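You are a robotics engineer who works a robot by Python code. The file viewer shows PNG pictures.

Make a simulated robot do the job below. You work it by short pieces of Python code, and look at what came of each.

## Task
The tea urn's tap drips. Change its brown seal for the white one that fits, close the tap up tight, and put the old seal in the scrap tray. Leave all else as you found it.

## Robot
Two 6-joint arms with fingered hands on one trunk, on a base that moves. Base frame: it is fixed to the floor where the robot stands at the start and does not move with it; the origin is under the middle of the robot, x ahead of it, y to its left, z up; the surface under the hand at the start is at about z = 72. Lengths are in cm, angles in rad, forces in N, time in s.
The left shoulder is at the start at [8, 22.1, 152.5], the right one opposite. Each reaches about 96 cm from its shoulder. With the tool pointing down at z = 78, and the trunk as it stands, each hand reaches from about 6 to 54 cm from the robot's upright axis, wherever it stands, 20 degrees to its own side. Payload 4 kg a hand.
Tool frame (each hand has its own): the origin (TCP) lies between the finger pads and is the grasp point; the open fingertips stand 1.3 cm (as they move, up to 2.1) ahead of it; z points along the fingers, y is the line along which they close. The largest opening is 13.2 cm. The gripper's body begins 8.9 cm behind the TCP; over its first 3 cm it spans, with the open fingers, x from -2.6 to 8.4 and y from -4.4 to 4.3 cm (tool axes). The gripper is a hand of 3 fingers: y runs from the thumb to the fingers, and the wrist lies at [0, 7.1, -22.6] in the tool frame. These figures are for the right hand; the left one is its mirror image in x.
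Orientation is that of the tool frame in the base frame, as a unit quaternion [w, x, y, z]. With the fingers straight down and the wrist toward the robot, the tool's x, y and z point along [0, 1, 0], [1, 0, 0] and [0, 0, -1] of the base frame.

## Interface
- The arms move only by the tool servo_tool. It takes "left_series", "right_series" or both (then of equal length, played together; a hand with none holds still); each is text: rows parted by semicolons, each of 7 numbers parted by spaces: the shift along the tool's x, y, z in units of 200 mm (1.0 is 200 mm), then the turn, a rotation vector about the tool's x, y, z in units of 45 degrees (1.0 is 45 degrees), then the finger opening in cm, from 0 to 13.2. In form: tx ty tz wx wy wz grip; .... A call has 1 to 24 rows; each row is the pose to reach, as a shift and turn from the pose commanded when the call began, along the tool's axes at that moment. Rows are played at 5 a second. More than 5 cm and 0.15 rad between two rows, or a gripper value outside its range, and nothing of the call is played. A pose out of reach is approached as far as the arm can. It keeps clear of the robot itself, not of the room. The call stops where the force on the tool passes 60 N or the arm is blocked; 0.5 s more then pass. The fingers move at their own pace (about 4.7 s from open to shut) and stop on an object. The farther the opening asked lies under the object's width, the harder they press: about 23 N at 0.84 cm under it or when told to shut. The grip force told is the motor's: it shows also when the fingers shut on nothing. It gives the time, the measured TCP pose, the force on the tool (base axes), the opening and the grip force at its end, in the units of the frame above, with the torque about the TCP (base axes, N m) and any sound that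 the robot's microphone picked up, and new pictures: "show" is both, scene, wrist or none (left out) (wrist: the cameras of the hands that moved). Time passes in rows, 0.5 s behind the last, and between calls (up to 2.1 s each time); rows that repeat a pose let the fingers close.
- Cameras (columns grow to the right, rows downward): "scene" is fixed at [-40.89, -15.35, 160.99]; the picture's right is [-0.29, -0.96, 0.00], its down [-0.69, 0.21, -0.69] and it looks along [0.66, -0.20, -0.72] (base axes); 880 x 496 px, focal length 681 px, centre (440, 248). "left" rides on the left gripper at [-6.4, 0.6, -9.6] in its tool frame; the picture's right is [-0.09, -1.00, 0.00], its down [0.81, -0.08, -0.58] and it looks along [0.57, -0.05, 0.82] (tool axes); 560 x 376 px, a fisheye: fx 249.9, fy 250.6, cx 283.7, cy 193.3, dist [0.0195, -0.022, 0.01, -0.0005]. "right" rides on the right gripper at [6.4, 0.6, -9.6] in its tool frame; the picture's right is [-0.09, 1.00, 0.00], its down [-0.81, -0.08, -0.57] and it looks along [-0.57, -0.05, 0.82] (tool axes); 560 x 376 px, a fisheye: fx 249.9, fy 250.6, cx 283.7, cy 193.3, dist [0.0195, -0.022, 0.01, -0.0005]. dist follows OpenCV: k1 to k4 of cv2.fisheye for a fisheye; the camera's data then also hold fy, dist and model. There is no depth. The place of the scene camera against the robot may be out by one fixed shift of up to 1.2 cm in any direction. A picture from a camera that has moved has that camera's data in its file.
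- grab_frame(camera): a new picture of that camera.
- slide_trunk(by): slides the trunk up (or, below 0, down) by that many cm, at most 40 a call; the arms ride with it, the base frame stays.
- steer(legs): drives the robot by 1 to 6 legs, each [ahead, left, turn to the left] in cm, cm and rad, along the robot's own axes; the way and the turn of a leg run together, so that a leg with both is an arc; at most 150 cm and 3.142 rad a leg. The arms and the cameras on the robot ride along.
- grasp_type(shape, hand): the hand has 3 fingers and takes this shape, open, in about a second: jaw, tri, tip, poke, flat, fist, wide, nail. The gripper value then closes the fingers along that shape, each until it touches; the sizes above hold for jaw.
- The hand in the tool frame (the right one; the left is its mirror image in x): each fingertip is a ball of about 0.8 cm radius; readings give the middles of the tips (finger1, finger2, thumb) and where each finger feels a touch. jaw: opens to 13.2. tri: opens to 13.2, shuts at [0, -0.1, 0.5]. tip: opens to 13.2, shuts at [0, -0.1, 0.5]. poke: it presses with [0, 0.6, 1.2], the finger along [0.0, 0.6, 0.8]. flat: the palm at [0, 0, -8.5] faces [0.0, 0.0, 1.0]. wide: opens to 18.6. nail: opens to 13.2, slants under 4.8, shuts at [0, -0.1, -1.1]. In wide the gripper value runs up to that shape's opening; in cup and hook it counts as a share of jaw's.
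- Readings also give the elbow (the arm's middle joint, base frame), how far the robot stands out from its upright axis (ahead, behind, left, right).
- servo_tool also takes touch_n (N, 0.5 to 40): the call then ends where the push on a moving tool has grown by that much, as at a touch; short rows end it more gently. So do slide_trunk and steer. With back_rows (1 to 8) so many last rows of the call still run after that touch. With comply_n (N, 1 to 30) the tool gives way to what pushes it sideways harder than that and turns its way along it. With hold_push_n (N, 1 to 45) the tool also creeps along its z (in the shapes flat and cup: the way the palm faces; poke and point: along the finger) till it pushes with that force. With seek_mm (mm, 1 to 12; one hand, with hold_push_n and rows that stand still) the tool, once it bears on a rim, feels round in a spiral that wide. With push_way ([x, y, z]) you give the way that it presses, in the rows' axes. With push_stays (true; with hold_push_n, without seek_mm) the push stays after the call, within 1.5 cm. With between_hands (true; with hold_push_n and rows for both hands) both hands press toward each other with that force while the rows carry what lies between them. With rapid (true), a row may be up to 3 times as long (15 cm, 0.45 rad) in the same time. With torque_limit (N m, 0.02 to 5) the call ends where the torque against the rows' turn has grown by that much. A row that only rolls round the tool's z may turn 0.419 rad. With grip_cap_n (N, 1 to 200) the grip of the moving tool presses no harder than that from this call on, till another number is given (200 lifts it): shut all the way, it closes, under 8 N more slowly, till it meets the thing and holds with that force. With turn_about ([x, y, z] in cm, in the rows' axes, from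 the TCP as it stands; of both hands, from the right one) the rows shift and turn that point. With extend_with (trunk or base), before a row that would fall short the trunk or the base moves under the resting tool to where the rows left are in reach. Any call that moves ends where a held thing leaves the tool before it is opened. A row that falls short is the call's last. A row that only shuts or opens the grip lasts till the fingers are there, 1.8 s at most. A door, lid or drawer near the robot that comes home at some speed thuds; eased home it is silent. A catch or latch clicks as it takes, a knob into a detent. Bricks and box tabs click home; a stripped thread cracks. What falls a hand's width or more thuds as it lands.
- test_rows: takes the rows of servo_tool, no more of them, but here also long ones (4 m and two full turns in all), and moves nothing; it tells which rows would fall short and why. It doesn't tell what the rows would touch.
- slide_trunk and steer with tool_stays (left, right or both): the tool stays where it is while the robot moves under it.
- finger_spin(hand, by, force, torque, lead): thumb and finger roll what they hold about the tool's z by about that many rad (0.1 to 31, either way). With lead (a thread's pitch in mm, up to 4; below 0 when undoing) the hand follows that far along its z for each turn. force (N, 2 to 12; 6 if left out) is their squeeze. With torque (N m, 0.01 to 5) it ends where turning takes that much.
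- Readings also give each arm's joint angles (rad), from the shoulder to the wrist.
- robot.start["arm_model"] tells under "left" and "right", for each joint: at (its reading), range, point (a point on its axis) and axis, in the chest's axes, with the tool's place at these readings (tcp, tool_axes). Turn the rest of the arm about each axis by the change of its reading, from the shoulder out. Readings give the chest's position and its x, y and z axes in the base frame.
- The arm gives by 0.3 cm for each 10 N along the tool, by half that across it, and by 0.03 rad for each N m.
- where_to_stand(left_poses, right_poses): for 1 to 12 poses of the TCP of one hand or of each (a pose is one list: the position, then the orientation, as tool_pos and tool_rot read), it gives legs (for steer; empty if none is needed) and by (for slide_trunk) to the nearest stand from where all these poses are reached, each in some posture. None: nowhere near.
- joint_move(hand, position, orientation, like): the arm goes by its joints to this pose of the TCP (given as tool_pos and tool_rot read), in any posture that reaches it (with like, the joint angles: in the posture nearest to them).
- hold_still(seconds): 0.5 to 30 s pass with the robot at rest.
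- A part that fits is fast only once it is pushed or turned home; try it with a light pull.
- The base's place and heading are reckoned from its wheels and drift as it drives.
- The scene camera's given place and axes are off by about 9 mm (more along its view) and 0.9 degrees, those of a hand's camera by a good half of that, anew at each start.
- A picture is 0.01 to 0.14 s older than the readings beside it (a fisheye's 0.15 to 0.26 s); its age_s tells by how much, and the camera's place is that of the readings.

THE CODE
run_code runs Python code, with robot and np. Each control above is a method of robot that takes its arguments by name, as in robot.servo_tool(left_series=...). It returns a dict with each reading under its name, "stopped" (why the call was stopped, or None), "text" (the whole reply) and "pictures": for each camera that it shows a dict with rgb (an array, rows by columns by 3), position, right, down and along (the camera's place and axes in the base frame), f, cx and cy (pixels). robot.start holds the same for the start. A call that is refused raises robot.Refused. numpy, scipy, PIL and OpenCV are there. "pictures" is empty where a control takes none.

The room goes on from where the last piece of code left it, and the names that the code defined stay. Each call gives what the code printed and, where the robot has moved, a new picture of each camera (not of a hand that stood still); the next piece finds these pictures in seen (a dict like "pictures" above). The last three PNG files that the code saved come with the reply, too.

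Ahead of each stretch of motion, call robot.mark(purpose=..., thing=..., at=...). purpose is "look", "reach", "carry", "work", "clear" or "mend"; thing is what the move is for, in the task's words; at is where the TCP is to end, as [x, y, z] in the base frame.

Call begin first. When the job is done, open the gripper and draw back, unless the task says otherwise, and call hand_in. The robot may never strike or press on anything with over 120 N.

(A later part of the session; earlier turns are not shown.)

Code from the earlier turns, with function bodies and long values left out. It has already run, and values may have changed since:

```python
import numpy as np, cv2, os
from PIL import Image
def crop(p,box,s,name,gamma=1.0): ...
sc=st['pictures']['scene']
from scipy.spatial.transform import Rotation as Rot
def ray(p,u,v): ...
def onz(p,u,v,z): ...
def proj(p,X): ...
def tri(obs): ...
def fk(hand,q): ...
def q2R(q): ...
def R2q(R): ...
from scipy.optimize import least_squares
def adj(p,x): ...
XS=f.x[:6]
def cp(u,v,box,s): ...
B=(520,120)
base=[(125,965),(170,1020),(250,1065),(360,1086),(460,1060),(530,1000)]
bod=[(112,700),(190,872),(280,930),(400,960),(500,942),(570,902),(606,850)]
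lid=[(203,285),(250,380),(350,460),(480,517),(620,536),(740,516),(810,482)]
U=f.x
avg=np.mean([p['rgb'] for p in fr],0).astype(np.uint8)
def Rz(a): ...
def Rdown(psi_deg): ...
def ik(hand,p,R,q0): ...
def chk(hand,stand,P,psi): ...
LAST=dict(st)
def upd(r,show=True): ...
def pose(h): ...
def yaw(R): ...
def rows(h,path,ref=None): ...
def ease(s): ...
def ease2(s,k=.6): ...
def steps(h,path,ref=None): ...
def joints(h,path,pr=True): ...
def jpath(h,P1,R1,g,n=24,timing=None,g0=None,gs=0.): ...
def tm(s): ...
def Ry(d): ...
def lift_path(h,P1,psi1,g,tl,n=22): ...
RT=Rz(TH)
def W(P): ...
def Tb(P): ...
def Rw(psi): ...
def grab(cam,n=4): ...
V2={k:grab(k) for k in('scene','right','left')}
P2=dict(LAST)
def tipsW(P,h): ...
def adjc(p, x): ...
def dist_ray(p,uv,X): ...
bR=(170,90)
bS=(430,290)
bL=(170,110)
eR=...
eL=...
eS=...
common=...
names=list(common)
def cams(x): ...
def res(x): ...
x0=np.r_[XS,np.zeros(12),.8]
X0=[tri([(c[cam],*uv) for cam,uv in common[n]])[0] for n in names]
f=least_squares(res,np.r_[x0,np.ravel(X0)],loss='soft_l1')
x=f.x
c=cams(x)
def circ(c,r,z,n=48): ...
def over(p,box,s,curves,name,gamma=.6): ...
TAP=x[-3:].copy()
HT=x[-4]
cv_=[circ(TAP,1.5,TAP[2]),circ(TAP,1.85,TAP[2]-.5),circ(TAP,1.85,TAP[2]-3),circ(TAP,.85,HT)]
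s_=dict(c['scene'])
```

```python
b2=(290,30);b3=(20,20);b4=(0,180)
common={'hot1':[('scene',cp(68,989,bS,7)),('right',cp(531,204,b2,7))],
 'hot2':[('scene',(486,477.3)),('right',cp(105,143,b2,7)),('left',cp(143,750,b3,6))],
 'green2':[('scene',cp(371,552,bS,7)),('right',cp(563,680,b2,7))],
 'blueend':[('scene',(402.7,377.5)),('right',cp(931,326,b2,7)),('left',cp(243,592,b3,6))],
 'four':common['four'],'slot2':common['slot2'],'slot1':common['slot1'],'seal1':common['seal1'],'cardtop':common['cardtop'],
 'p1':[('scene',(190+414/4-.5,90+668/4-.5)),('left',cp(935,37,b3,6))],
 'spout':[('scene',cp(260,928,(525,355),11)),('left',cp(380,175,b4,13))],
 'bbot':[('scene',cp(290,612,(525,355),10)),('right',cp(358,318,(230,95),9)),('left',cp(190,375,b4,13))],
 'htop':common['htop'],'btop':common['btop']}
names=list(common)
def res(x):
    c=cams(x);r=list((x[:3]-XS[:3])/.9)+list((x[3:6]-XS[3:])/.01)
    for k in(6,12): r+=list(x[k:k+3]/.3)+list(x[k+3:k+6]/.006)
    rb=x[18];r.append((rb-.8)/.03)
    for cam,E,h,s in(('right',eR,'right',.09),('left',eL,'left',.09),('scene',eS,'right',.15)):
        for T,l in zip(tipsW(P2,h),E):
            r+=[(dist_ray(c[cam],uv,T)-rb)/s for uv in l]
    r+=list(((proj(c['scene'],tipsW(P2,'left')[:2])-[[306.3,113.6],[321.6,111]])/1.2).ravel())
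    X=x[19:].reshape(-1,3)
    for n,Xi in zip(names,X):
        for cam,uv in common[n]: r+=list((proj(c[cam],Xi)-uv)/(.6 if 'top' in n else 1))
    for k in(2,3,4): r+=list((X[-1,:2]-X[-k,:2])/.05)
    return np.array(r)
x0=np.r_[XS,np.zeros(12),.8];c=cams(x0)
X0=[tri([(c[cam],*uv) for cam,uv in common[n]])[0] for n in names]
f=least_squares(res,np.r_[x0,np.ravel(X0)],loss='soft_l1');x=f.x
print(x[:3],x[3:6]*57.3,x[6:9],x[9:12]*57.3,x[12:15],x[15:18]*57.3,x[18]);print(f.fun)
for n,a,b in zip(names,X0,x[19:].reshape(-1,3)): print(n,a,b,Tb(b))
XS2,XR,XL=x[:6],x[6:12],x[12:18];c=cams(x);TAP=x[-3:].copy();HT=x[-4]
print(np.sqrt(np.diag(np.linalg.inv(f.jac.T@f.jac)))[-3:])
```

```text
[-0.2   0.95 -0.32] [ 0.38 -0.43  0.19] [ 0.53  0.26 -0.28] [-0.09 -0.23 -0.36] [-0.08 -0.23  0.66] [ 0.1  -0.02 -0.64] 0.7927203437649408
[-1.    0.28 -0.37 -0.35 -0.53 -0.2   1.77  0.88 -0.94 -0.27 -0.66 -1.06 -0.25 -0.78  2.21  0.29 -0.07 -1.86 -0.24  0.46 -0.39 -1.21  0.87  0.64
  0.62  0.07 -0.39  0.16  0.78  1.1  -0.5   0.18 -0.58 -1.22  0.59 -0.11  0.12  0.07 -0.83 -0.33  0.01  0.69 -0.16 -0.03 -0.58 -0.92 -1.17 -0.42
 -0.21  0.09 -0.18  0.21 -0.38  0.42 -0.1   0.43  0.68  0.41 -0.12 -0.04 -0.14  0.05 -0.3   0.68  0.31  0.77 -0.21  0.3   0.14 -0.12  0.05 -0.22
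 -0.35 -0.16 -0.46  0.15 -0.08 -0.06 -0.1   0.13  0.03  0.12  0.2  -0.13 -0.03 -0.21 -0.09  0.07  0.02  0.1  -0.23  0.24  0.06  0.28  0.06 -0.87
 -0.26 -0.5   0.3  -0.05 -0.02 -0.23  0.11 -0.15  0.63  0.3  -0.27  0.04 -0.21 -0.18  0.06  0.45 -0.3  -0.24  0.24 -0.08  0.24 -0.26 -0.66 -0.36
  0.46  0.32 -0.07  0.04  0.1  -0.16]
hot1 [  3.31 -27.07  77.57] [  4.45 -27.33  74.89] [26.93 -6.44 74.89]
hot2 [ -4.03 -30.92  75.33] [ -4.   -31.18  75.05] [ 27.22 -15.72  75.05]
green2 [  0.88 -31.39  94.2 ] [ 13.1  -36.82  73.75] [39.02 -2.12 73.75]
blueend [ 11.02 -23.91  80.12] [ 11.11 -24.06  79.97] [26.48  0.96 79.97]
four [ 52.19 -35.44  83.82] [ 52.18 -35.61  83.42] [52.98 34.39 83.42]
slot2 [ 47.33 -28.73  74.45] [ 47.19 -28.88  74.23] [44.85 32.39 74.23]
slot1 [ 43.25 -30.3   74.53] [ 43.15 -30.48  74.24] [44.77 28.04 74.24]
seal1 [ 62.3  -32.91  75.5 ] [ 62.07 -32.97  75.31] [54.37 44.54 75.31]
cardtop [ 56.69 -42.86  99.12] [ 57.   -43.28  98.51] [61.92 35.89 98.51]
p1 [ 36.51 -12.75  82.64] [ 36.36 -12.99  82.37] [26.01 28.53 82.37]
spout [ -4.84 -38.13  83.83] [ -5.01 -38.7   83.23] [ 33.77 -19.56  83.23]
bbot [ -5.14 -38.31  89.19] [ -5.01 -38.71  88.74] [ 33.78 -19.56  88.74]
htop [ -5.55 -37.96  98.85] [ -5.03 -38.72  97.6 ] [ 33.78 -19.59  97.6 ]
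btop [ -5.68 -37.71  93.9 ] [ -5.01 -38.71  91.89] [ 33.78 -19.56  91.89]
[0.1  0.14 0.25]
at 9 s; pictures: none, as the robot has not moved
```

```python
from math import comb
def bez(P,s):
    P=np.array(P,float);n=len(P)-1
    return sum(comb(n,i)*s**i*(1-s)**(n-i)*P[i] for i in range(n+1))
def mk(h,ctrl,R1,g,n,rot=(0,1),k=.6,start=None):
    p0,R0=start or pose(h);w=Rot.from_matrix(R1@R0.T).as_rotvec();path=[]
    ss=np.linspace(0,1,200);Q=np.array([bez([p0]+list(ctrl),s) for s in ss]);L=np.r_[0,np.cumsum(np.linalg.norm(np.diff(Q,axis=0),axis=1))]+1e-9*ss
    for i in range(1,n+1):
        e=ease2(i/n,k);s=np.interp(e*L[-1],L,ss);sr=np.clip((e-rot[0])/(rot[1]-rot[0]),0,1)
        path.append((bez([p0]+list(ctrl),s),Rot.from_rotvec(w*sr).as_matrix()@R0,g(e) if callable(g) else g))
    return path
KEYS=('tool_pos','wrist_force','moment','gripper_width','grip_force','fingertips')
def brief(r,hands):
    out=[]
    for l in r['text'].split('\n'):
        o=[x for x in('left','right') if x not in hands]
        if o and l.startswith(o[0]+'_') or l.startswith(('chest','stands','robot x')) or o and l.startswith(o[0]+' joints'): continue
        out.append(l)
    print('\n'.join(out))
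    for h in hands:
        p,R=pose(h);print(h,'table frame',Tb(p),'psi %.1f'%yaw(RT.T@R),'z axis',np.round(Tb(R[:,2])*57.3,2)[:2])
def go(right=None,left=None,**kw):
    a={}
    if right: a['right_series']=rows('right',right)
    if left: a['left_series']=rows('left',left)
    r=upd(robot.servo_tool(**a,**kw),False);brief(r,[h for h,x in(('right',right),('left',left)) if x]);return r
def test(right=None,left=None):
    a={}
    if right: a['right_series']=rows('right',right);print(steps('right',right))
    if left: a['left_series']=rows('left',left);print(steps('left',left))
    t=robot.test_rows(**a)['text'];print(t);return t.startswith('every row')
AX=TAP[:2].copy()
R1=Rw(92);P1=np.r_[AX,94.2]-R1@[0,.1,0]
path=mk('right',[P1+[0,0,7],P1],R1,5.6,10,rot=(0.1,1))
if test(right=path):
    robot.mark(purpose='reach',thing="the tap's bonnet",at=list(np.r_[AX,90.7]))
    r=go(right=path)
    V3={k:grab(k) for k in('scene','right')};P3=dict(LAST)
    cv_=[circ(TAP,1.5,TAP[2]),circ(TAP,1.9,TAP[2]-.5),circ(TAP,1.9,TAP[2]-3.1),circ(TAP,.85,HT)]
    over(adjc(V3['right'],XR),(170,90,400,376),4,cv_,'a.png');crop(V3['scene'],(450,200,650,460),4,'b.png',.6)
```

```text
(np.float64(1.57), 0.03)
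every row is in reach
right fingertips at the last pose, as now bent (base frame): [[-2.2, -36.0, 93.7], [-1.2, -38.2, 93.7], [-8.7, -40.3, 93.8]]
clock: 11.4
right_tool_pos: [-5.01, -38.69, 94.33]
right_tool_rot: [0.001, 0.539, 0.842, -0.001]
right_wrist_force: [0.7, -0.1, 0.3]
right_moment: [0.02, 0.04, -0.02]
right_gripper_width: 5.57
right_grip_force: 0.0
right_shape: jaw
right_fingertips: [[1.26, 3.65, 0.47], [-1.24, 3.63, 0.46], [0.01, -3.74, 0.38]]
right_joint angles: [-0.195, -0.168, 0.0, 1.906, -0.712, -1.805, -1.548]
right_elbow: [-17.94, -7.43, 115.0]
right joints allow a turn about the tool's z of: [0.349, -1.396]
trunk travel left (down, up): [-77.8, 6.2]
right table frame [ 33.76 -19.55  94.33] psi 92.0 z axis [ 0.16 -0.03]
at 11 s; pictures: scene, right, a.png, b.png
```

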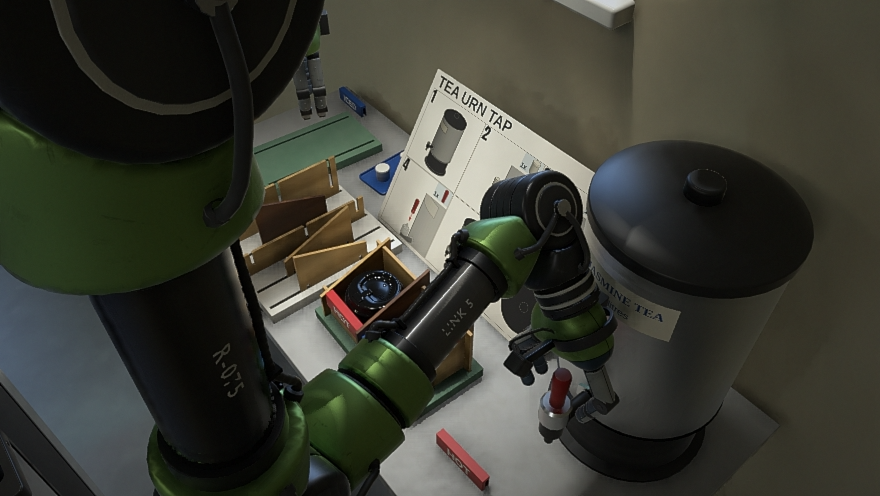

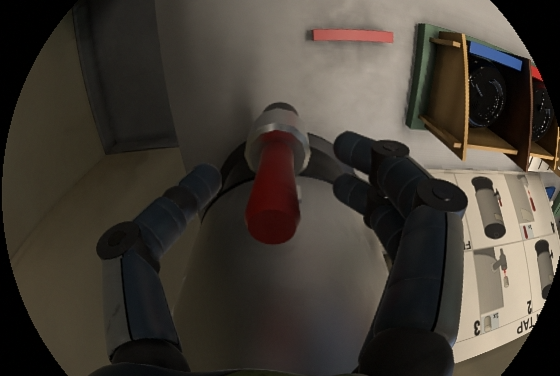

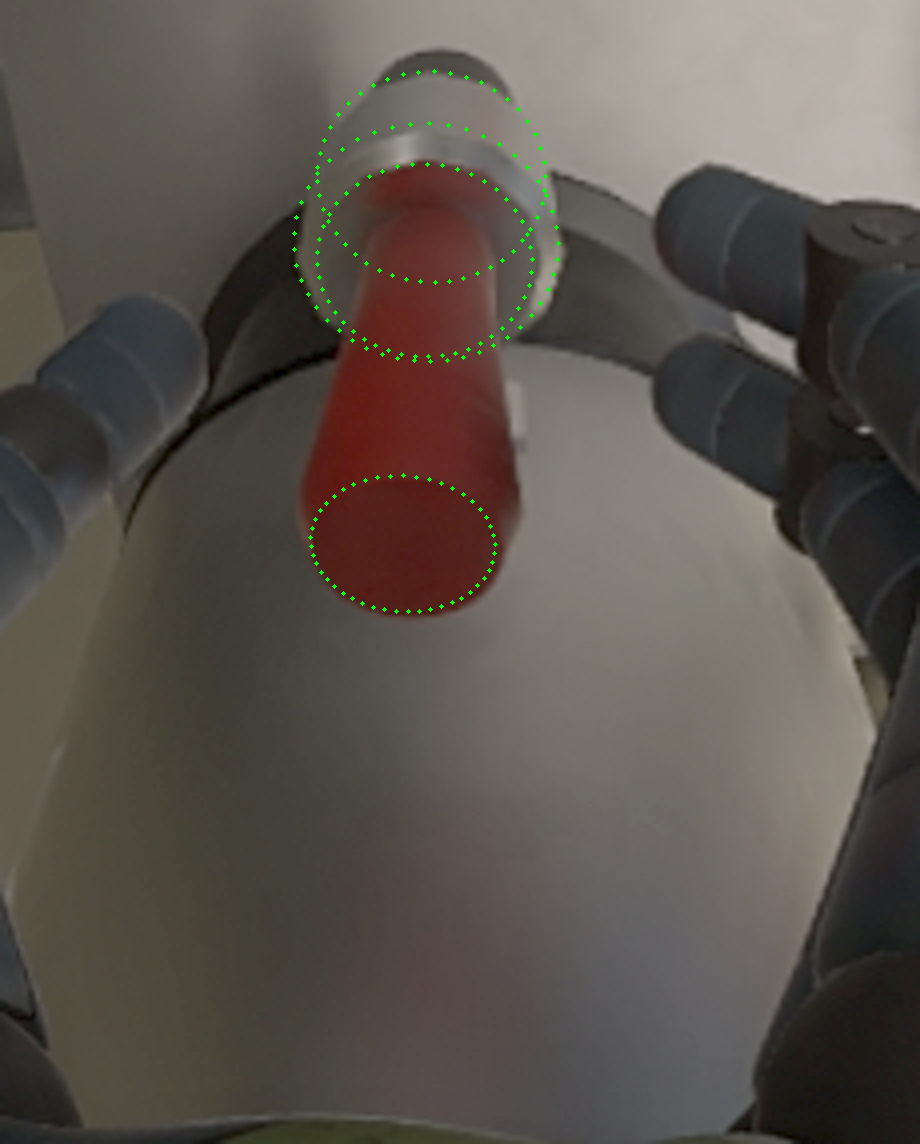

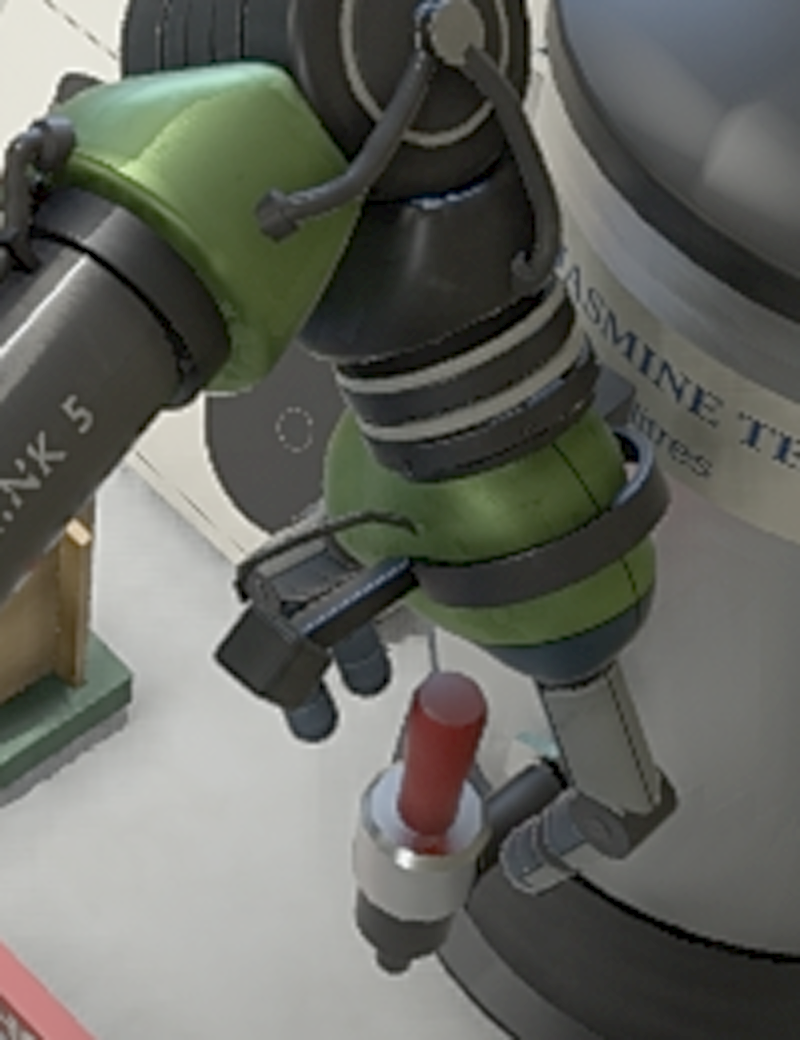

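```python
cr=adjc(V3['right'],XR);p,R=pose('right')
def ontool(cam,uv,h,xplane,P=None):
    P=P or LAST;p=np.array(P[h+'_tool_pos']);R=q2R(P[h+'_tool_rot']);o,d=ray(cam,*uv);o=R.T@(o-p);d=R.T@d;return o+d*(xplane-o[0])/d[0]
for uv in[(116,240),(97,248),(443,197),(467,200),(392,148)]: print(uv,ontool(cr,uv,'right',1.05 if uv[0]<280 else 2.25))
S2=adj(sc,XS2)
X,e=tri([(cr,116,240),(S2,*cp(600,830,(450,200),4))]);print(R.T@(X-p),e)
def res(x):
    c=x[:2];r=[]
    for P,z,rad in((base,72,x[2]),(bod,x[3],x[4]),(lid,x[5],x[6])):
        for u,v in P: r.append(np.linalg.norm(onz(S2,*cp(u,v,B,3),z)[:2]-c)-rad)
    r+=list(onz(S2,*cp(561,182,B,3),x[7])[:2]-c)
    return r
f=least_squares(res,U);print(f.x,np.linalg.norm(f.x[:2]-AX))
cl=adjc(V2['left'],XL);c2=adjc(V2['right'],XR)
print('nut',Tb(tri([(cl,*cp(500,590,b4,13)),(S2,*cp(700,440,(525,355),11))])[0]))
for uv in[(440,650),(590,470),(260,890),(360,770)]:
    o,d=ray(cl,*cp(*uv,b4,13));o=Tb(o);d=Tb(d);print(o+d*(-19.3-o[1])/d[1])
for uv in[(120,295),(250,450),(20,400),(150,570)]:
    o,d=ray(cl,*cp(*uv,b4,13));o=Tb(o);d=Tb(d);print('bonnet',o+d*(-19.3-o[1])/d[1])
```

```text
(116, 240) [ 1.05 -5.41 -4.92]
(97, 248) [ 1.05 -6.15 -5.36]
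(443, 197) [ 2.25  5.13 -5.17]
(467, 200) [ 2.25  5.87 -5.41]
(392, 148) [ 2.25  4.69 -2.05]
[ 0.91 -5.69 -4.67] [0.07951378422047473, 0.07951378422045668]
[  1.24 -54.67  11.04  83.59  10.97 111.3   11.31 116.02] 17.1369784250181
nut [ 40.34 -19.51  86.43]
[ 40.08 -19.3   88.14]
[ 40.05 -19.3   83.5 ]
[ 40.21 -19.3   93.7 ]
[ 40.31 -19.3   90.81]
bonnet [ 31.91 -19.3   89.  ]
bonnet [ 35.32 -19.3   88.7 ]
bonnet [ 31.93 -19.3   91.64]
bonnet [ 35.41 -19.3   91.56]
at 11 s; pictures: none, as the robot has not moved
```

```python
R1=Rw(80);P1=np.r_[AX,90.65]-R1@[0,.09,0]
path=mk('right',[P1],R1,4.6,5)+[(P1,R1,2.4)]*3
if test(right=path):
    robot.mark(purpose='reach',thing="the tap's bonnet",at=list(P1))
    r=go(right=path)
```

```text
(np.float64(0.95), 0.054)
every row is in reach
right fingertips at the last pose, as now bent (base frame): [[-2.0, -36.8, 90.0], [-1.5, -39.1, 90.0], [-8.9, -39.5, 90.1]]
clock: 14.1
right_tool_pos: [-5.32, -38.83, 90.45]
right_tool_rot: [-0.002, 0.624, 0.781, 0.002]
right_wrist_force: [-0.6, 0.0, 0.6]
right_mean force: [0.47, 0.35, 0.09]
right_moment: [0.03, -0.07, -0.06]
right_gripper_width: 3.21
right_grip_force: 22.0
right_shape: jaw
right_fingertips: [[1.18, 2.41, 0.55], [-1.24, 2.42, 0.41], [0.04, -2.13, 0.29]]
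right_touch: [[0.97, 1.93, 0.48], [-0.77, 2.01, 0.51], [-0.13, -1.71, 0.28]]
right_joint angles: [-0.173, -0.127, 0.0, 1.758, -0.674, -1.845, -1.332]
right_elbow: [-17.37, -8.37, 114.65]
right joints allow a turn about the tool's z of: [0.175, -1.571]
trunk travel left (down, up): [-77.8, 6.2]
right table frame [ 33.77 -19.89  90.45] psi 80.1 z axis [-0.31  0.09]
at 14 s; pictures: scene, right
```

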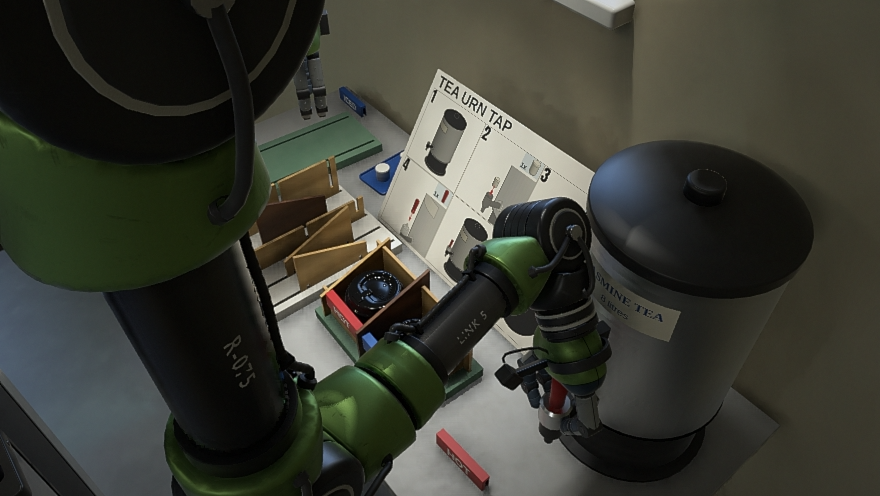

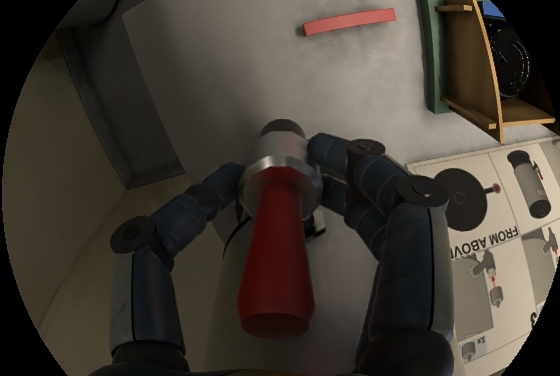

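```python
def raw(h,rs,**kw):
    s='; '.join(' '.join('%.5f'%v for v in[x[0]/20,x[1]/20,x[2]/20,x[3]/45,x[4]/45,x[5]/45])+' %.2f'%x[6] for x in rs)
    return upd(robot.servo_tool(**{h+'_series':s},**kw),False)
def line(r,h,tag=''):
    p,R=pose(h);T=np.array(r[h+'_fingertips'])
    A=2*(T[1:,:2]-T[0,:2]);c=np.linalg.solve(A,(T[1:,:2]**2).sum(1)-(T[0,:2]**2).sum())
    print(tag,'t',r['clock'],'p',p,'psi %.1f'%yaw(RT.T@R),'F',r.get(h+'_mean force',r[h+'_wrist_force']),'M',r[h+'_moment'],'w',r[h+'_gripper_width'],r[h+'_grip_force'],'c',c,'ax',(p+R@[c[0],c[1],T[:,2].mean()]),'stop',r['stopped'],{k:v for k,v in r.items() if 'sound' in k or 'heard' in k})
G0=grab('right');G0P=dict(LAST);G0S=grab('scene')
robot.mark(purpose='work',thing="the tap's bonnet",at=list(pose('right')[0]))
rs=[[0,0,-.05*e,0,0,-64*e,2.4] for e in[ease2(i/8,.5) for i in range(1,9)]]
r=raw('right',rs,turn_about=[0,.27,0],torque_limit=1.0)
brief(r,['right']);line(r,'right')
crop(grab('scene'),(450,220,650,460),4,'b.png',.6)
```

```text
clock: 16.3
right_tool_pos: [-5.17, -38.96, 90.5]
right_tool_rot: [-0.002, 0.116, 0.993, 0.004]
right_wrist_force: [-1.7, -1.0, -0.7]
right_moment: [0.0, -0.02, -0.03]
right_gripper_width: 3.16
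right_grip_force: 21.7
right_shape: jaw
right_fingertips: [[1.18, 2.41, 0.55], [-1.24, 2.42, 0.41], [-0.01, -2.31, 0.3]]
right_touch: [[0.86, 1.82, 0.49], [-0.86, 1.97, 0.49], [-0.13, -1.66, 0.24]]
right_joint angles: [-0.119, -0.312, 0.0, 1.92, -0.513, -1.124, -2.276]
right_elbow: [-20.68, -2.32, 115.78]
right joints allow a turn about the tool's z of: [1.396, -0.524]
trunk travel left (down, up): [-77.8, 6.2]
right table frame [ 33.95 -19.8   90.5 ] psi 144.0 z axis [-0.51  0.03]
 t 16.3 p [ -5.17 -38.96  90.5 ] psi 144.0 F [-1.7, -1.0, -0.7] M [0.0, -0.02, -0.03] w 3.16 21.7 c [-0.04  0.21] ax [ -5.09 -38.76  90.08] stop None {}
at 16 s; pictures: scene, right, b.png
```

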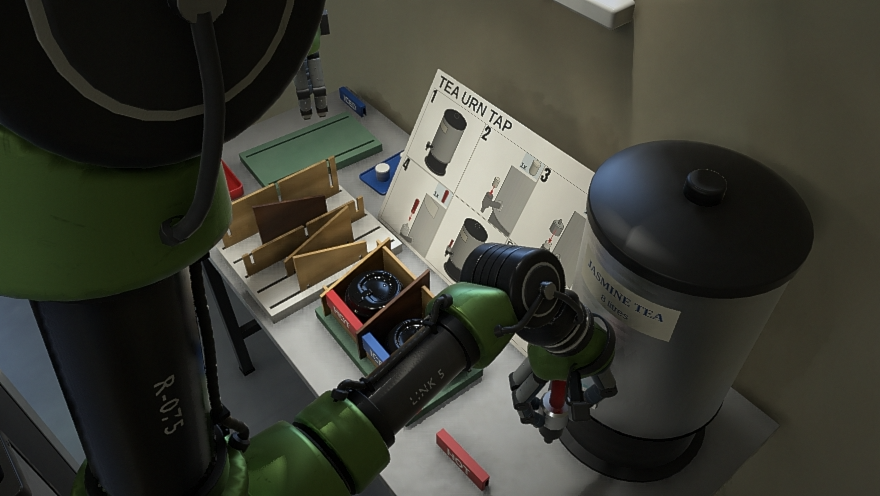

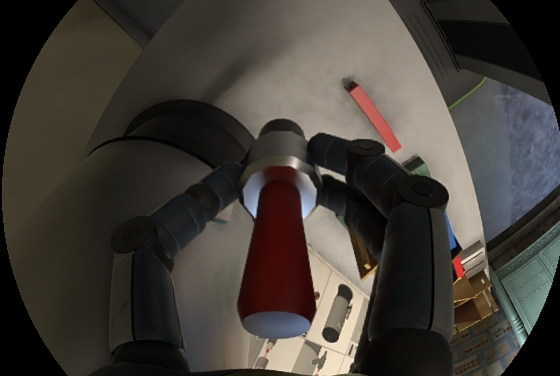

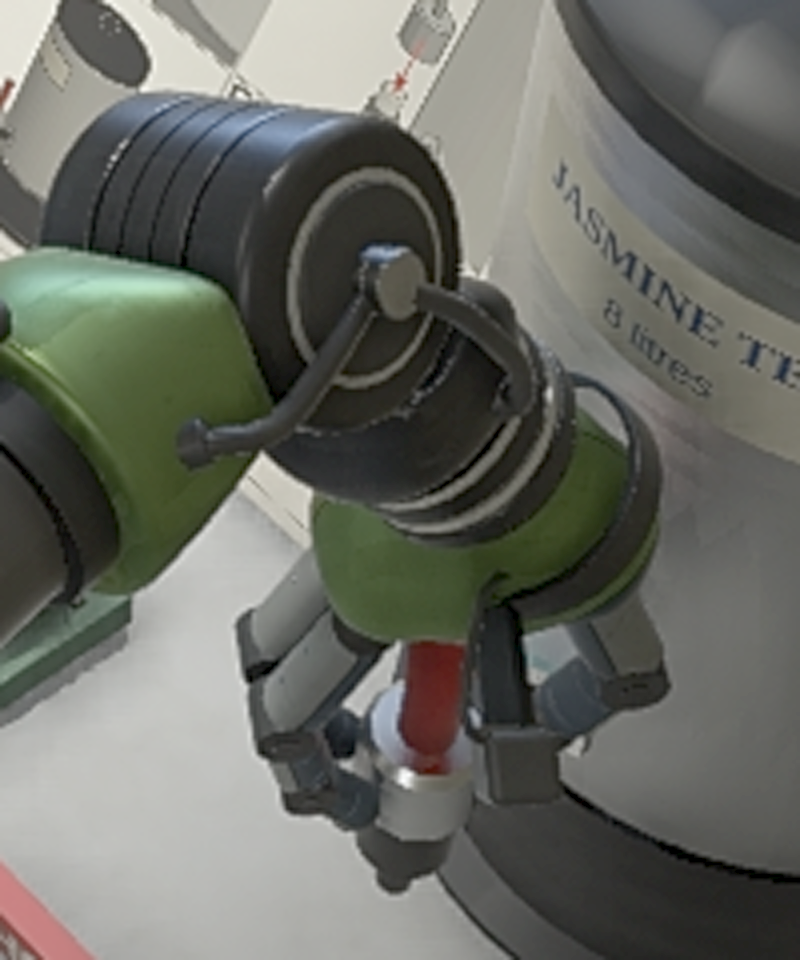

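```python
TA=[0,.24,0];TOT=64;LOG=[]
def regrip(deg,dz=0,dxy=(0,0),n=4):
    rs=[[0,0,0,0,0,0,4.4]]+[[dxy[0]*e,dxy[1]*e,dz*e,0,0,deg*e,4.4] for e in[ease2(i/n,.4) for i in range(1,n+1)]]
    rs.append(rs[-1][:6]+[2.4])
    return raw('right',rs,turn_about=TA)
def stroke(deg,dz,n=5,hold=0,**kw):
    rs=[[0,0,dz*e,0,0,deg*e,2.4] for e in[ease2(i/n,.4) for i in range(1,n+1)]]
    return raw('right',rs+[rs[-1]]*hold,turn_about=TA,**kw)
robot.mark(purpose='work',thing="the tap's bonnet",at=list(pose('right')[0]))
r=regrip(64);line(r,'right','regrip')
if r['stopped'] is None and r['right_grip_force']>15:
    r=stroke(-70,-.25,torque_limit=.8);line(r,'right','turn');TOT+=70
brief(r,['right'])
```

```text
regrip t 19.6 p [ -5.4  -38.6   90.61] psi 79.8 F [1.0, 1.1, -0.1] M [-0.01, -0.05, -0.03] w 3.19 14.6 c [-0.04  0.21] ax [ -5.19 -38.59  90.19] stop None {}
clock: 19.6
right_tool_pos: [-5.4, -38.6, 90.61]
right_tool_rot: [-0.001, 0.626, 0.78, 0.004]
right_wrist_force: [1.0, 1.1, -0.1]
right_moment: [-0.01, -0.05, -0.03]
right_gripper_width: 3.19
right_grip_force: 14.6
right_shape: jaw
right_fingertips: [[1.18, 2.41, 0.55], [-1.24, 2.42, 0.41], [-0.01, -2.31, 0.3]]
right_touch: [[0.89, 1.75, 0.49], [-0.83, 2.0, 0.48], [0.06, -1.74, 0.37]]
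right_joint angles: [-0.171, -0.129, 0.0, 1.763, -0.672, -1.848, -1.335]
right_elbow: [-16.77, -8.22, 114.68]
right joints allow a turn about the tool's z of: [0.175, -1.571]
trunk travel left (down, up): [-77.8, 6.2]
right table frame [ 33.53 -19.88  90.61] psi 79.8 z axis [-0.32  0.35]
at 20 s; pictures: scene, right
```

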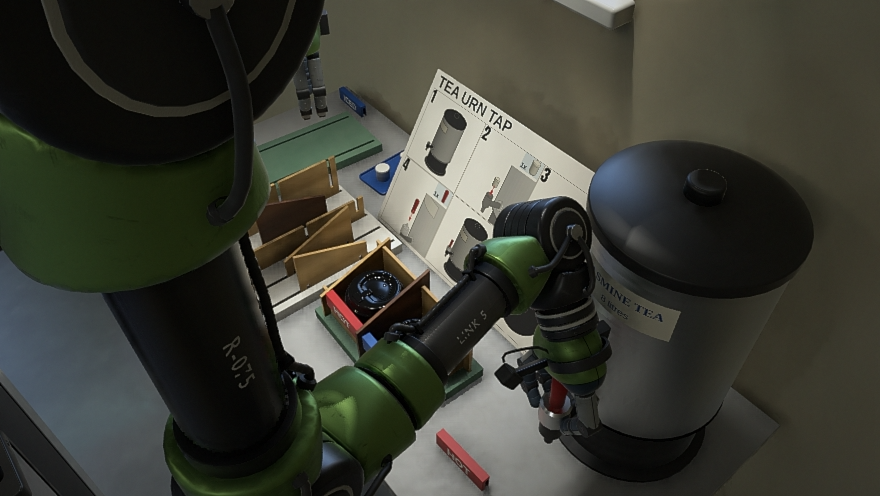

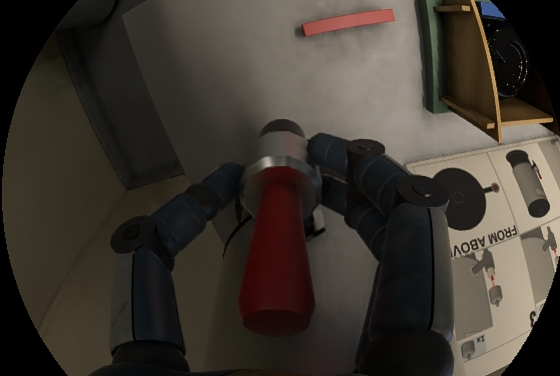

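```python
r=stroke(-70,-.25,torque_limit=.8);line(r,'right','turn');TOT+=70
brief(r,['right'])
```

```text
turn t 21.2 p [ -5.08 -38.74  90.67] psi 150.2 F [-3.6, 2.6, -4.4] M [0.1, 0.01, -0.02] w 3.08 18.6 c [-0.04  0.21] ax [ -5.02 -38.54  90.25] stop None {}
clock: 21.2
right_tool_pos: [-5.08, -38.74, 90.67]
right_tool_rot: [-0.002, 0.062, 0.998, 0.003]
right_wrist_force: [-3.6, 2.6, -4.4]
right_moment: [0.1, 0.01, -0.02]
right_gripper_width: 3.08
right_grip_force: 18.6
right_shape: jaw
right_fingertips: [[1.18, 2.41, 0.55], [-1.24, 2.42, 0.41], [-0.01, -2.31, 0.3]]
right_touch: [[0.93, 1.8, 0.57], [-0.84, 1.89, 0.54], [0.02, -1.73, 0.29]]
right_joint angles: [-0.098, -0.326, 0.0, 1.936, -0.447, -1.063, -2.405]
right_elbow: [-20.44, -1.7, 115.61]
right joints allow a turn about the tool's z of: [1.396, -0.349]
trunk travel left (down, up): [-77.8, 6.2]
right table frame [ 33.78 -19.64  90.67] psi 150.2 z axis [-0.41 -0.05]
at 21 s; pictures: scene, right
```

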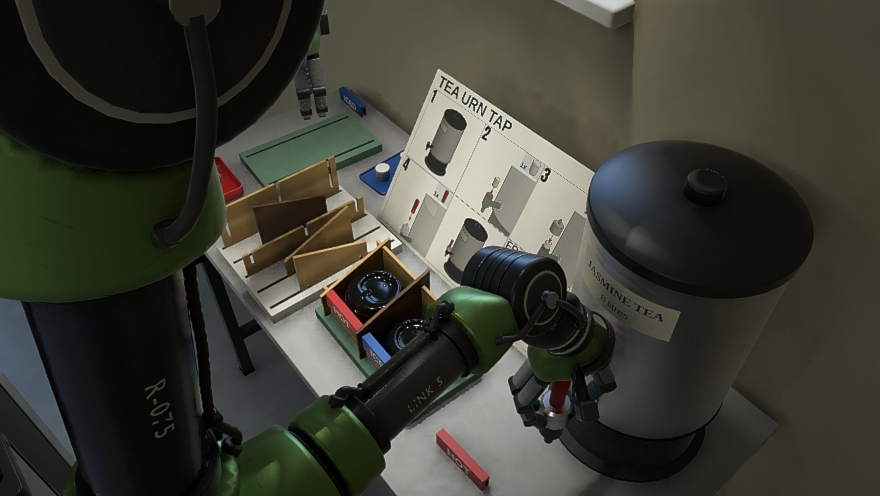

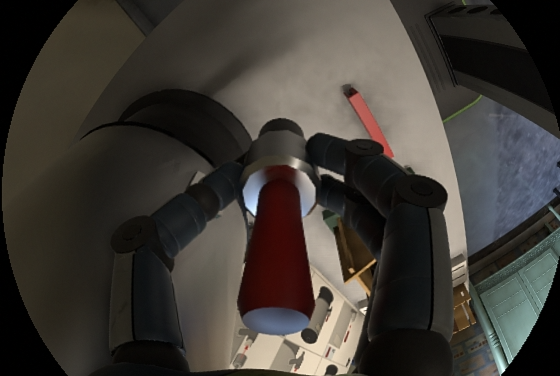

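```python
for k in range(3):
    r=regrip(70,dz=.19);line(r,'right','regrip')
    if r['stopped'] or r['right_grip_force']<8: break
    r=stroke(-70,-.27,torque_limit=.8);line(r,'right','turn');TOT+=70
    F=np.array(r['right_wrist_force'])
    if r['stopped'] or F[2]>-2.6 or np.linalg.norm(F[:2])>9: break
print(TOT);brief(r,['right'])
crop(grab('scene'),(500,340,630,460),7,'b.png',.6)
```

```text
regrip t 25.7 p [ -5.26 -38.82  90.66] psi 79.9 F [0.2, 0.2, 0.7] M [0.01, -0.08, 0.01] w 3.14 20.2 c [0.11 0.13] ax [ -5.16 -38.68  90.22] stop None {}
turn t 27.3 p [ -5.13 -39.02  90.67] psi 149.8 F [-0.8, 2.6, -4.0] M [0.05, -0.02, 0.0] w 3.08 18.0 c [0.11 0.15] ax [ -5.23 -38.85  90.22] stop None {}
regrip t 31.2 p [ -5.36 -38.73  90.81] psi 79.8 F [0.9, 1.5, 0.9] M [0.02, -0.02, -0.04] w 3.16 15.5 c [-0.16  0.2 ] ax [ -5.13 -38.84  90.33] stop None {}
turn t 32.8 p [ -5.15 -38.97  90.7 ] psi 149.8 F [-2.8, 2.3, -5.7] M [0.01, 0.01, 0.0] w 3.16 20.2 c [-0.15  0.17] ax [ -4.97 -38.81  90.26] stop None {}
regrip t 37.2 p [ -5.2  -38.69  90.85] psi 79.9 F [0.3, -0.7, -0.1] M [-0.03, -0.02, -0.01] w 3.04 12.3 c [0.   0.22] ax [ -4.98 -38.63  90.4 ] stop None {}
turn t 38.9 p [ -5.02 -38.88  90.84] psi 149.7 F [0.3, 1.6, -4.6] M [0.05, 0.0, -0.04] w 2.95 16.2 c [-0.03  0.15] ax [ -4.97 -38.74  90.42] stop None {}
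344
clock: 38.9
right_tool_pos: [-5.02, -38.88, 90.84]
right_tool_rot: [0.001, 0.066, 0.998, 0.002]
right_wrist_force: [0.3, 1.6, -4.6]
right_moment: [0.05, 0.0, -0.04]
right_gripper_width: 2.95
right_grip_force: 16.2
right_shape: jaw
right_fingertips: [[1.2, 2.31, 0.48], [-1.27, 2.3, 0.41], [0.01, -2.34, 0.37]]
right_touch: [[0.83, 1.9, 0.52], [-0.97, 1.9, 0.46], [-0.06, -1.7, 0.43]]
right_joint angles: [-0.098, -0.328, 0.0, 1.943, -0.45, -1.068, -2.398]
right_elbow: [-20.98, -1.73, 115.88]
right joints allow a turn about the tool's z of: [1.396, -0.349]
trunk travel left (down, up): [-77.8, 6.2]
right table frame [ 33.93 -19.64  90.84] psi 149.7 z axis [-0.15  0.2 ]
at 39 s; pictures: scene, b.png
```

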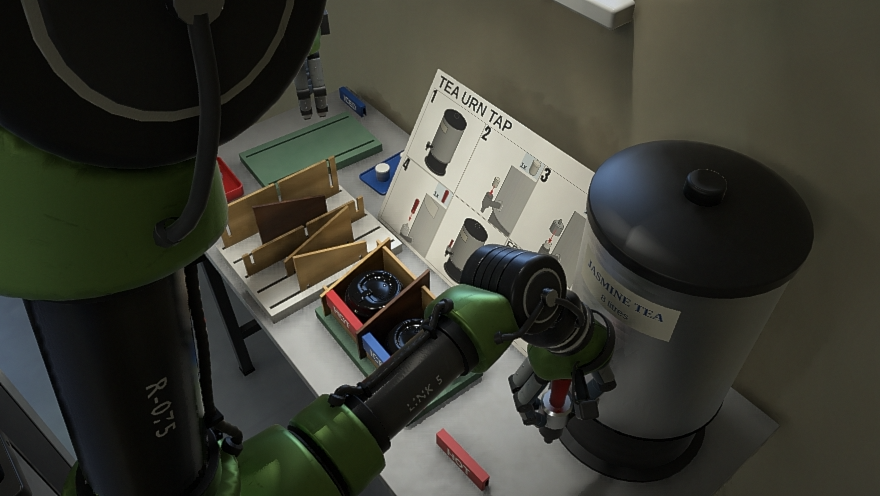

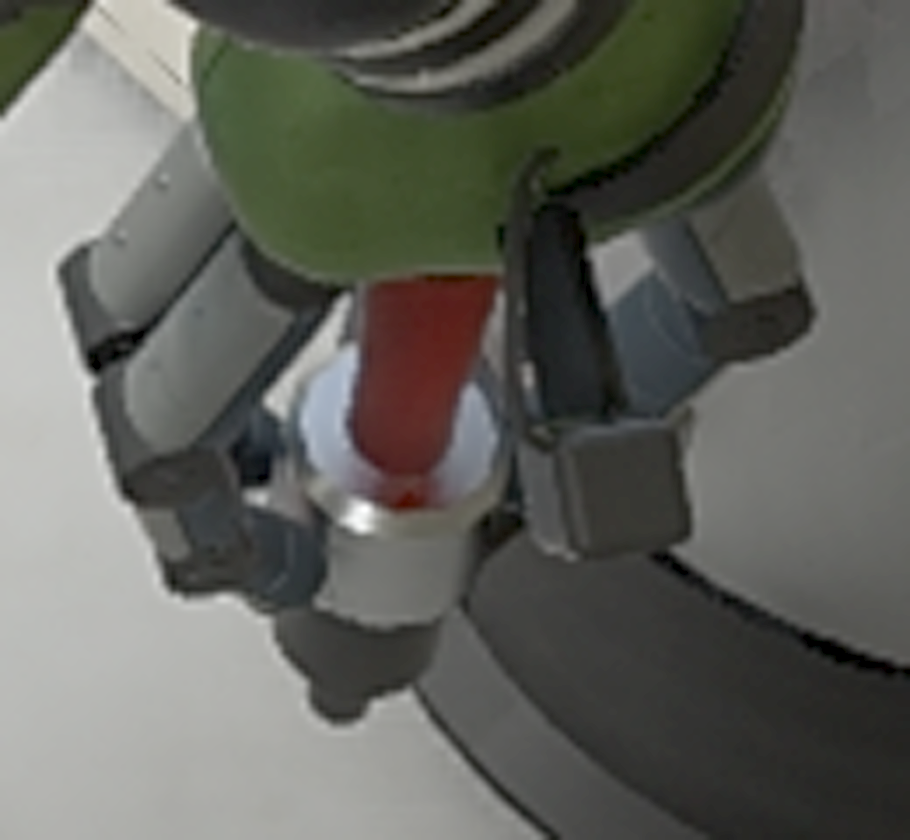

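```python
from scipy.ndimage import map_coordinates
def profile(p,az,rad,zs):
    out=[]
    for a in az:
        X=np.array([[AX[0]+rad*np.cos(a),AX[1]+rad*np.sin(a),z] for z in zs]);uv=proj(p,X)
        out.append(map_coordinates(p['rgb'].astype(float).mean(2),[uv[:,1],uv[:,0]],order=1))
    return np.mean(out,0)
def bottom_z(img,da=0):
    q=dict(S2);q['rgb']=img;a0=np.arctan2(*(S2['position'][:2]-AX)[::-1])+da;zs=np.arange(88.0,90.2,.02)
    pr=profile(q,a0+np.linspace(-.45,.45,13),1.87,zs);lo,hi=pr[:8].mean(),pr[-15:].mean()
    return round(zs[np.argmax(pr>(lo+hi)/2)],2),round(lo),round(hi)
now=grab('scene',8)
print(bottom_z(avg),bottom_z(V3['scene']['rgb']),bottom_z(G0S['rgb']),bottom_z(now['rgb']))
g=grab('right')
a=np.hstack([G0['rgb'][100:350,210:350],g['rgb'][100:350,210:350]]);crop(a,(0,0,280,250),4,'a.png',.55)
a=np.hstack([avg[380:450,530:585],now['rgb'][380:450,530:585]]);crop(a,(0,0,110,70),11,'b.png',.6)
```

```text
(np.float64(88.8), 22, 75) (np.float64(88.82), 22, 76) (np.float64(88.8), 22, 74) (np.float64(89.0), 22, 60)
at 39 s; pictures: a.png, b.png
```

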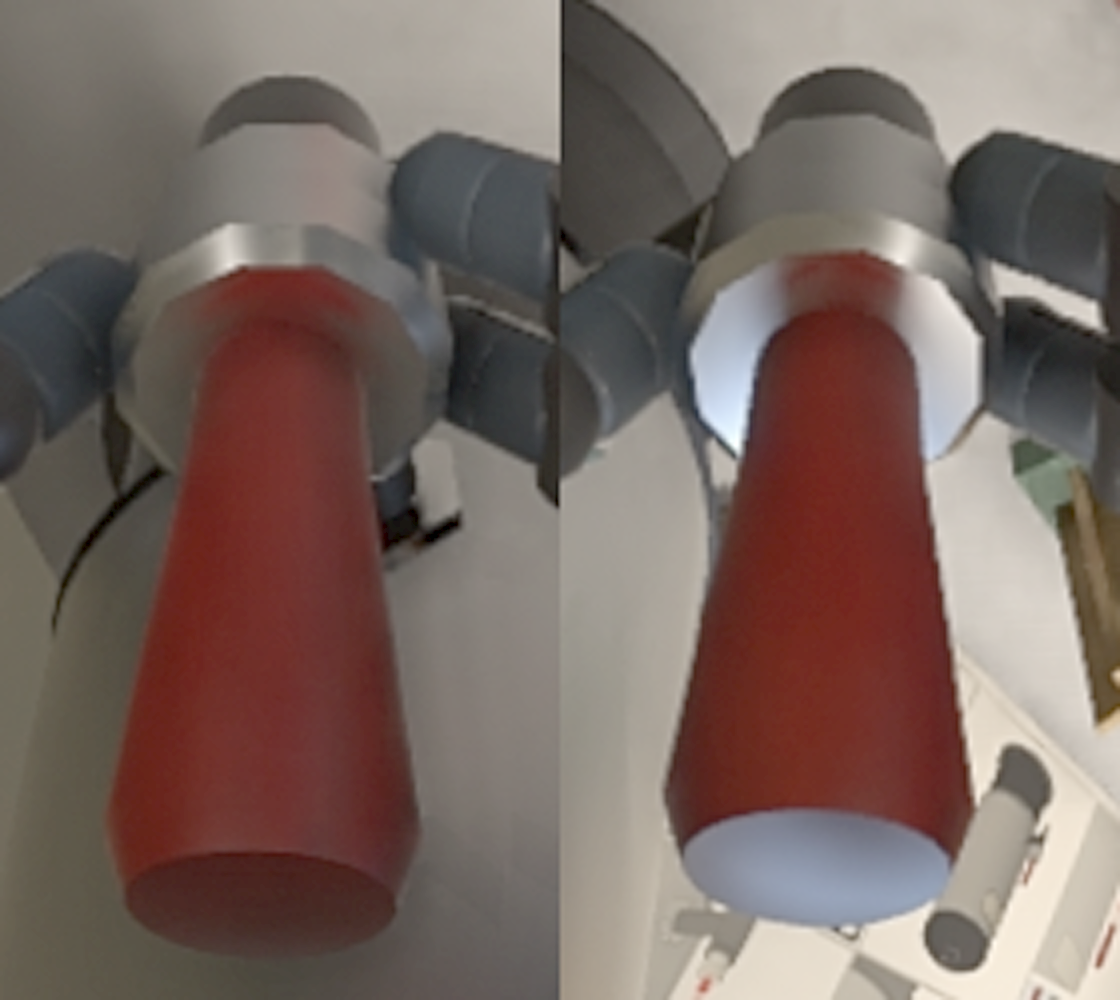

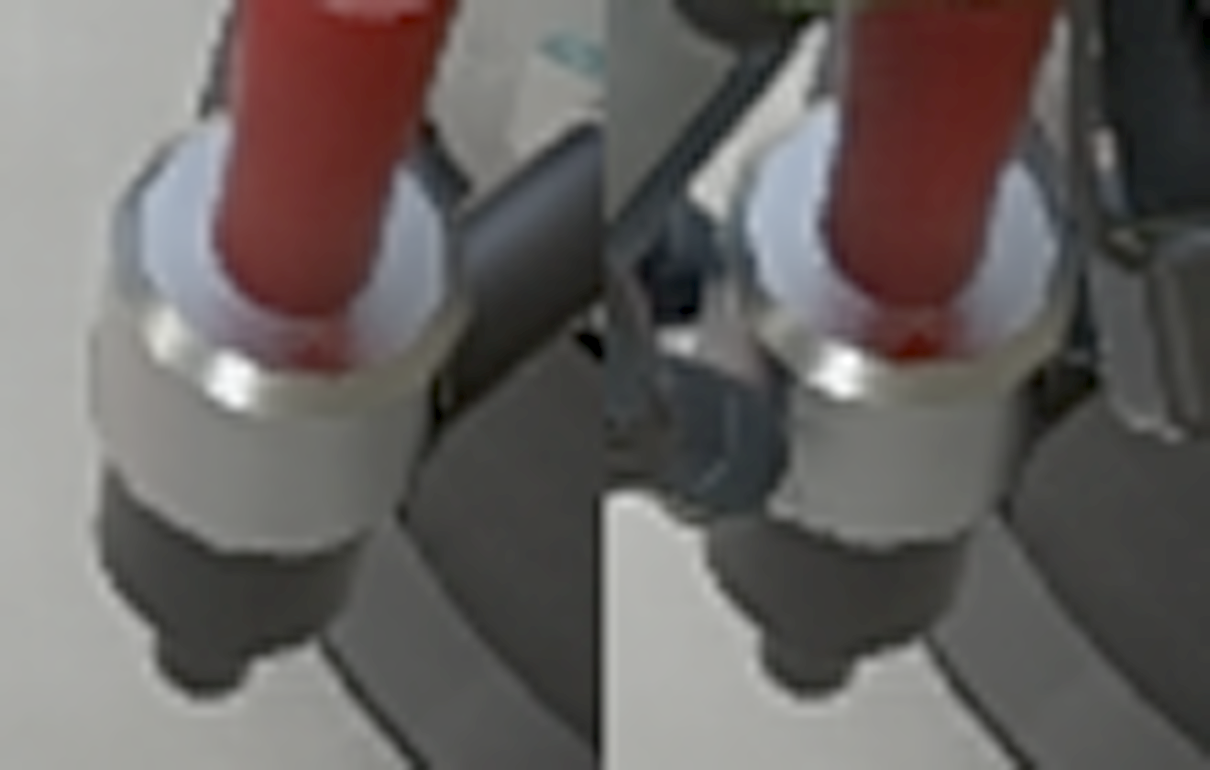

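```python
for k in range(4):
    r=regrip(70,dz=.27);line(r,'right','regrip');GP=dict(LAST)
    if r['stopped'] or r['right_grip_force']<8: break
    r=stroke(-70,-.27,torque_limit=.8);line(r,'right','turn');TOT+=70
    F=np.array(r['right_wrist_force']);print(TOT,bottom_z(grab('scene')['rgb']))
    if r['stopped'] or F[2]>-2.6 or np.linalg.norm(F[:2])>9: break
print(TOT);brief(r,['right'])
crop(grab('scene'),(500,340,630,460),7,'b.png',.6)
```

```text
regrip t 42.7 p [ -5.24 -38.69  90.91] psi 80.2 F [-0.3, -1.0, -0.7] M [-0.01, -0.09, 0.05] w 3.16 20.7 c [-0.03  0.14] ax [ -5.1  -38.68  90.5 ] stop None {}
turn t 44.3 p [ -5.08 -38.93  90.81] psi 149.8 F [0.1, 2.6, -5.9] M [0.02, -0.01, -0.07] w 3.08 20.0 c [-0.03  0.14] ax [ -5.04 -38.79  90.4 ] stop None {}
414 (np.float64(89.02), 22, 61)
regrip t 48.2 p [ -5.32 -38.78  90.78] psi 80.0 F [-1.6, 0.8, -0.1] M [0.05, -0.03, -0.04] w 3.12 19.5 c [0.01 0.21] ax [ -5.12 -38.72  90.3 ] stop None {}
turn t 49.8 p [ -5.11 -38.98  90.82] psi 149.7 F [0.0, 1.8, -5.7] M [0.08, 0.01, -0.05] w 3.1 19.4 c [0.01 0.21] ax [ -5.1  -38.77  90.34] stop None {}
484 (np.float64(89.08), 22, 61)
regrip t 53.8 p [ -5.37 -38.72  90.78] psi 79.8 F [-0.1, 0.1, 0.3] M [0.03, -0.05, -0.04] w 3.27 18.3 c [0.02 0.22] ax [ -5.16 -38.65  90.32] stop None {}
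turn t 55.5 p [ -5.11 -38.87  90.87] psi 149.8 F [0.3, 0.4, -4.9] M [0.05, -0.02, -0.04] w 3.21 23.1 c [-0.04  0.2 ] ax [ -5.04 -38.67  90.39] stop None {}
554 (np.float64(89.1), 22, 60)
regrip t 59.4 p [ -5.3  -38.73  90.69] psi 80.1 F [0.2, 0.2, -0.4] M [0.02, -0.04, 0.09] w 3.21 22.1 c [-0.04  0.2 ] ax [ -5.09 -38.73  90.21] stop None {}
turn t 60.9 p [ -4.97 -38.92  90.8 ] psi 150.0 F [-1.2, 2.4, -6.7] M [0.06, -0.01, -0.03] w 3.12 20.7 c [-0.04  0.2 ] ax [ -4.9  -38.72  90.32] stop None {}
624 (np.float64(89.14), 22, 60)
624
clock: 60.9
right_tool_pos: [-4.97, -38.92, 90.8]
right_tool_rot: [-0.001, 0.064, 0.998, 0.002]
right_wrist_force: [-1.2, 2.4, -6.7]
right_moment: [0.06, -0.01, -0.03]
right_gripper_width: 3.12
right_grip_force: 20.7
right_shape: jaw
right_fingertips: [[1.29, 2.29, 0.56], [-1.26, 2.36, 0.57], [-0.01, -2.27, 0.32]]
right_touch: [[0.85, 1.96, 0.47], [-0.84, 1.83, 0.5], [0.08, -1.79, 0.24]]
right_joint angles: [-0.098, -0.33, 0.0, 1.943, -0.449, -1.066, -2.4]
right_elbow: [-20.75, -1.71, 115.73]
right joints allow a turn about the tool's z of: [1.396, -0.349]
trunk travel left (down, up): [-77.8, 6.2]
right table frame [ 33.99 -19.6   90.8 ] psi 150.0 z axis [-0.26 -0.  ]
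at 61 s; pictures: scene, b.png
```

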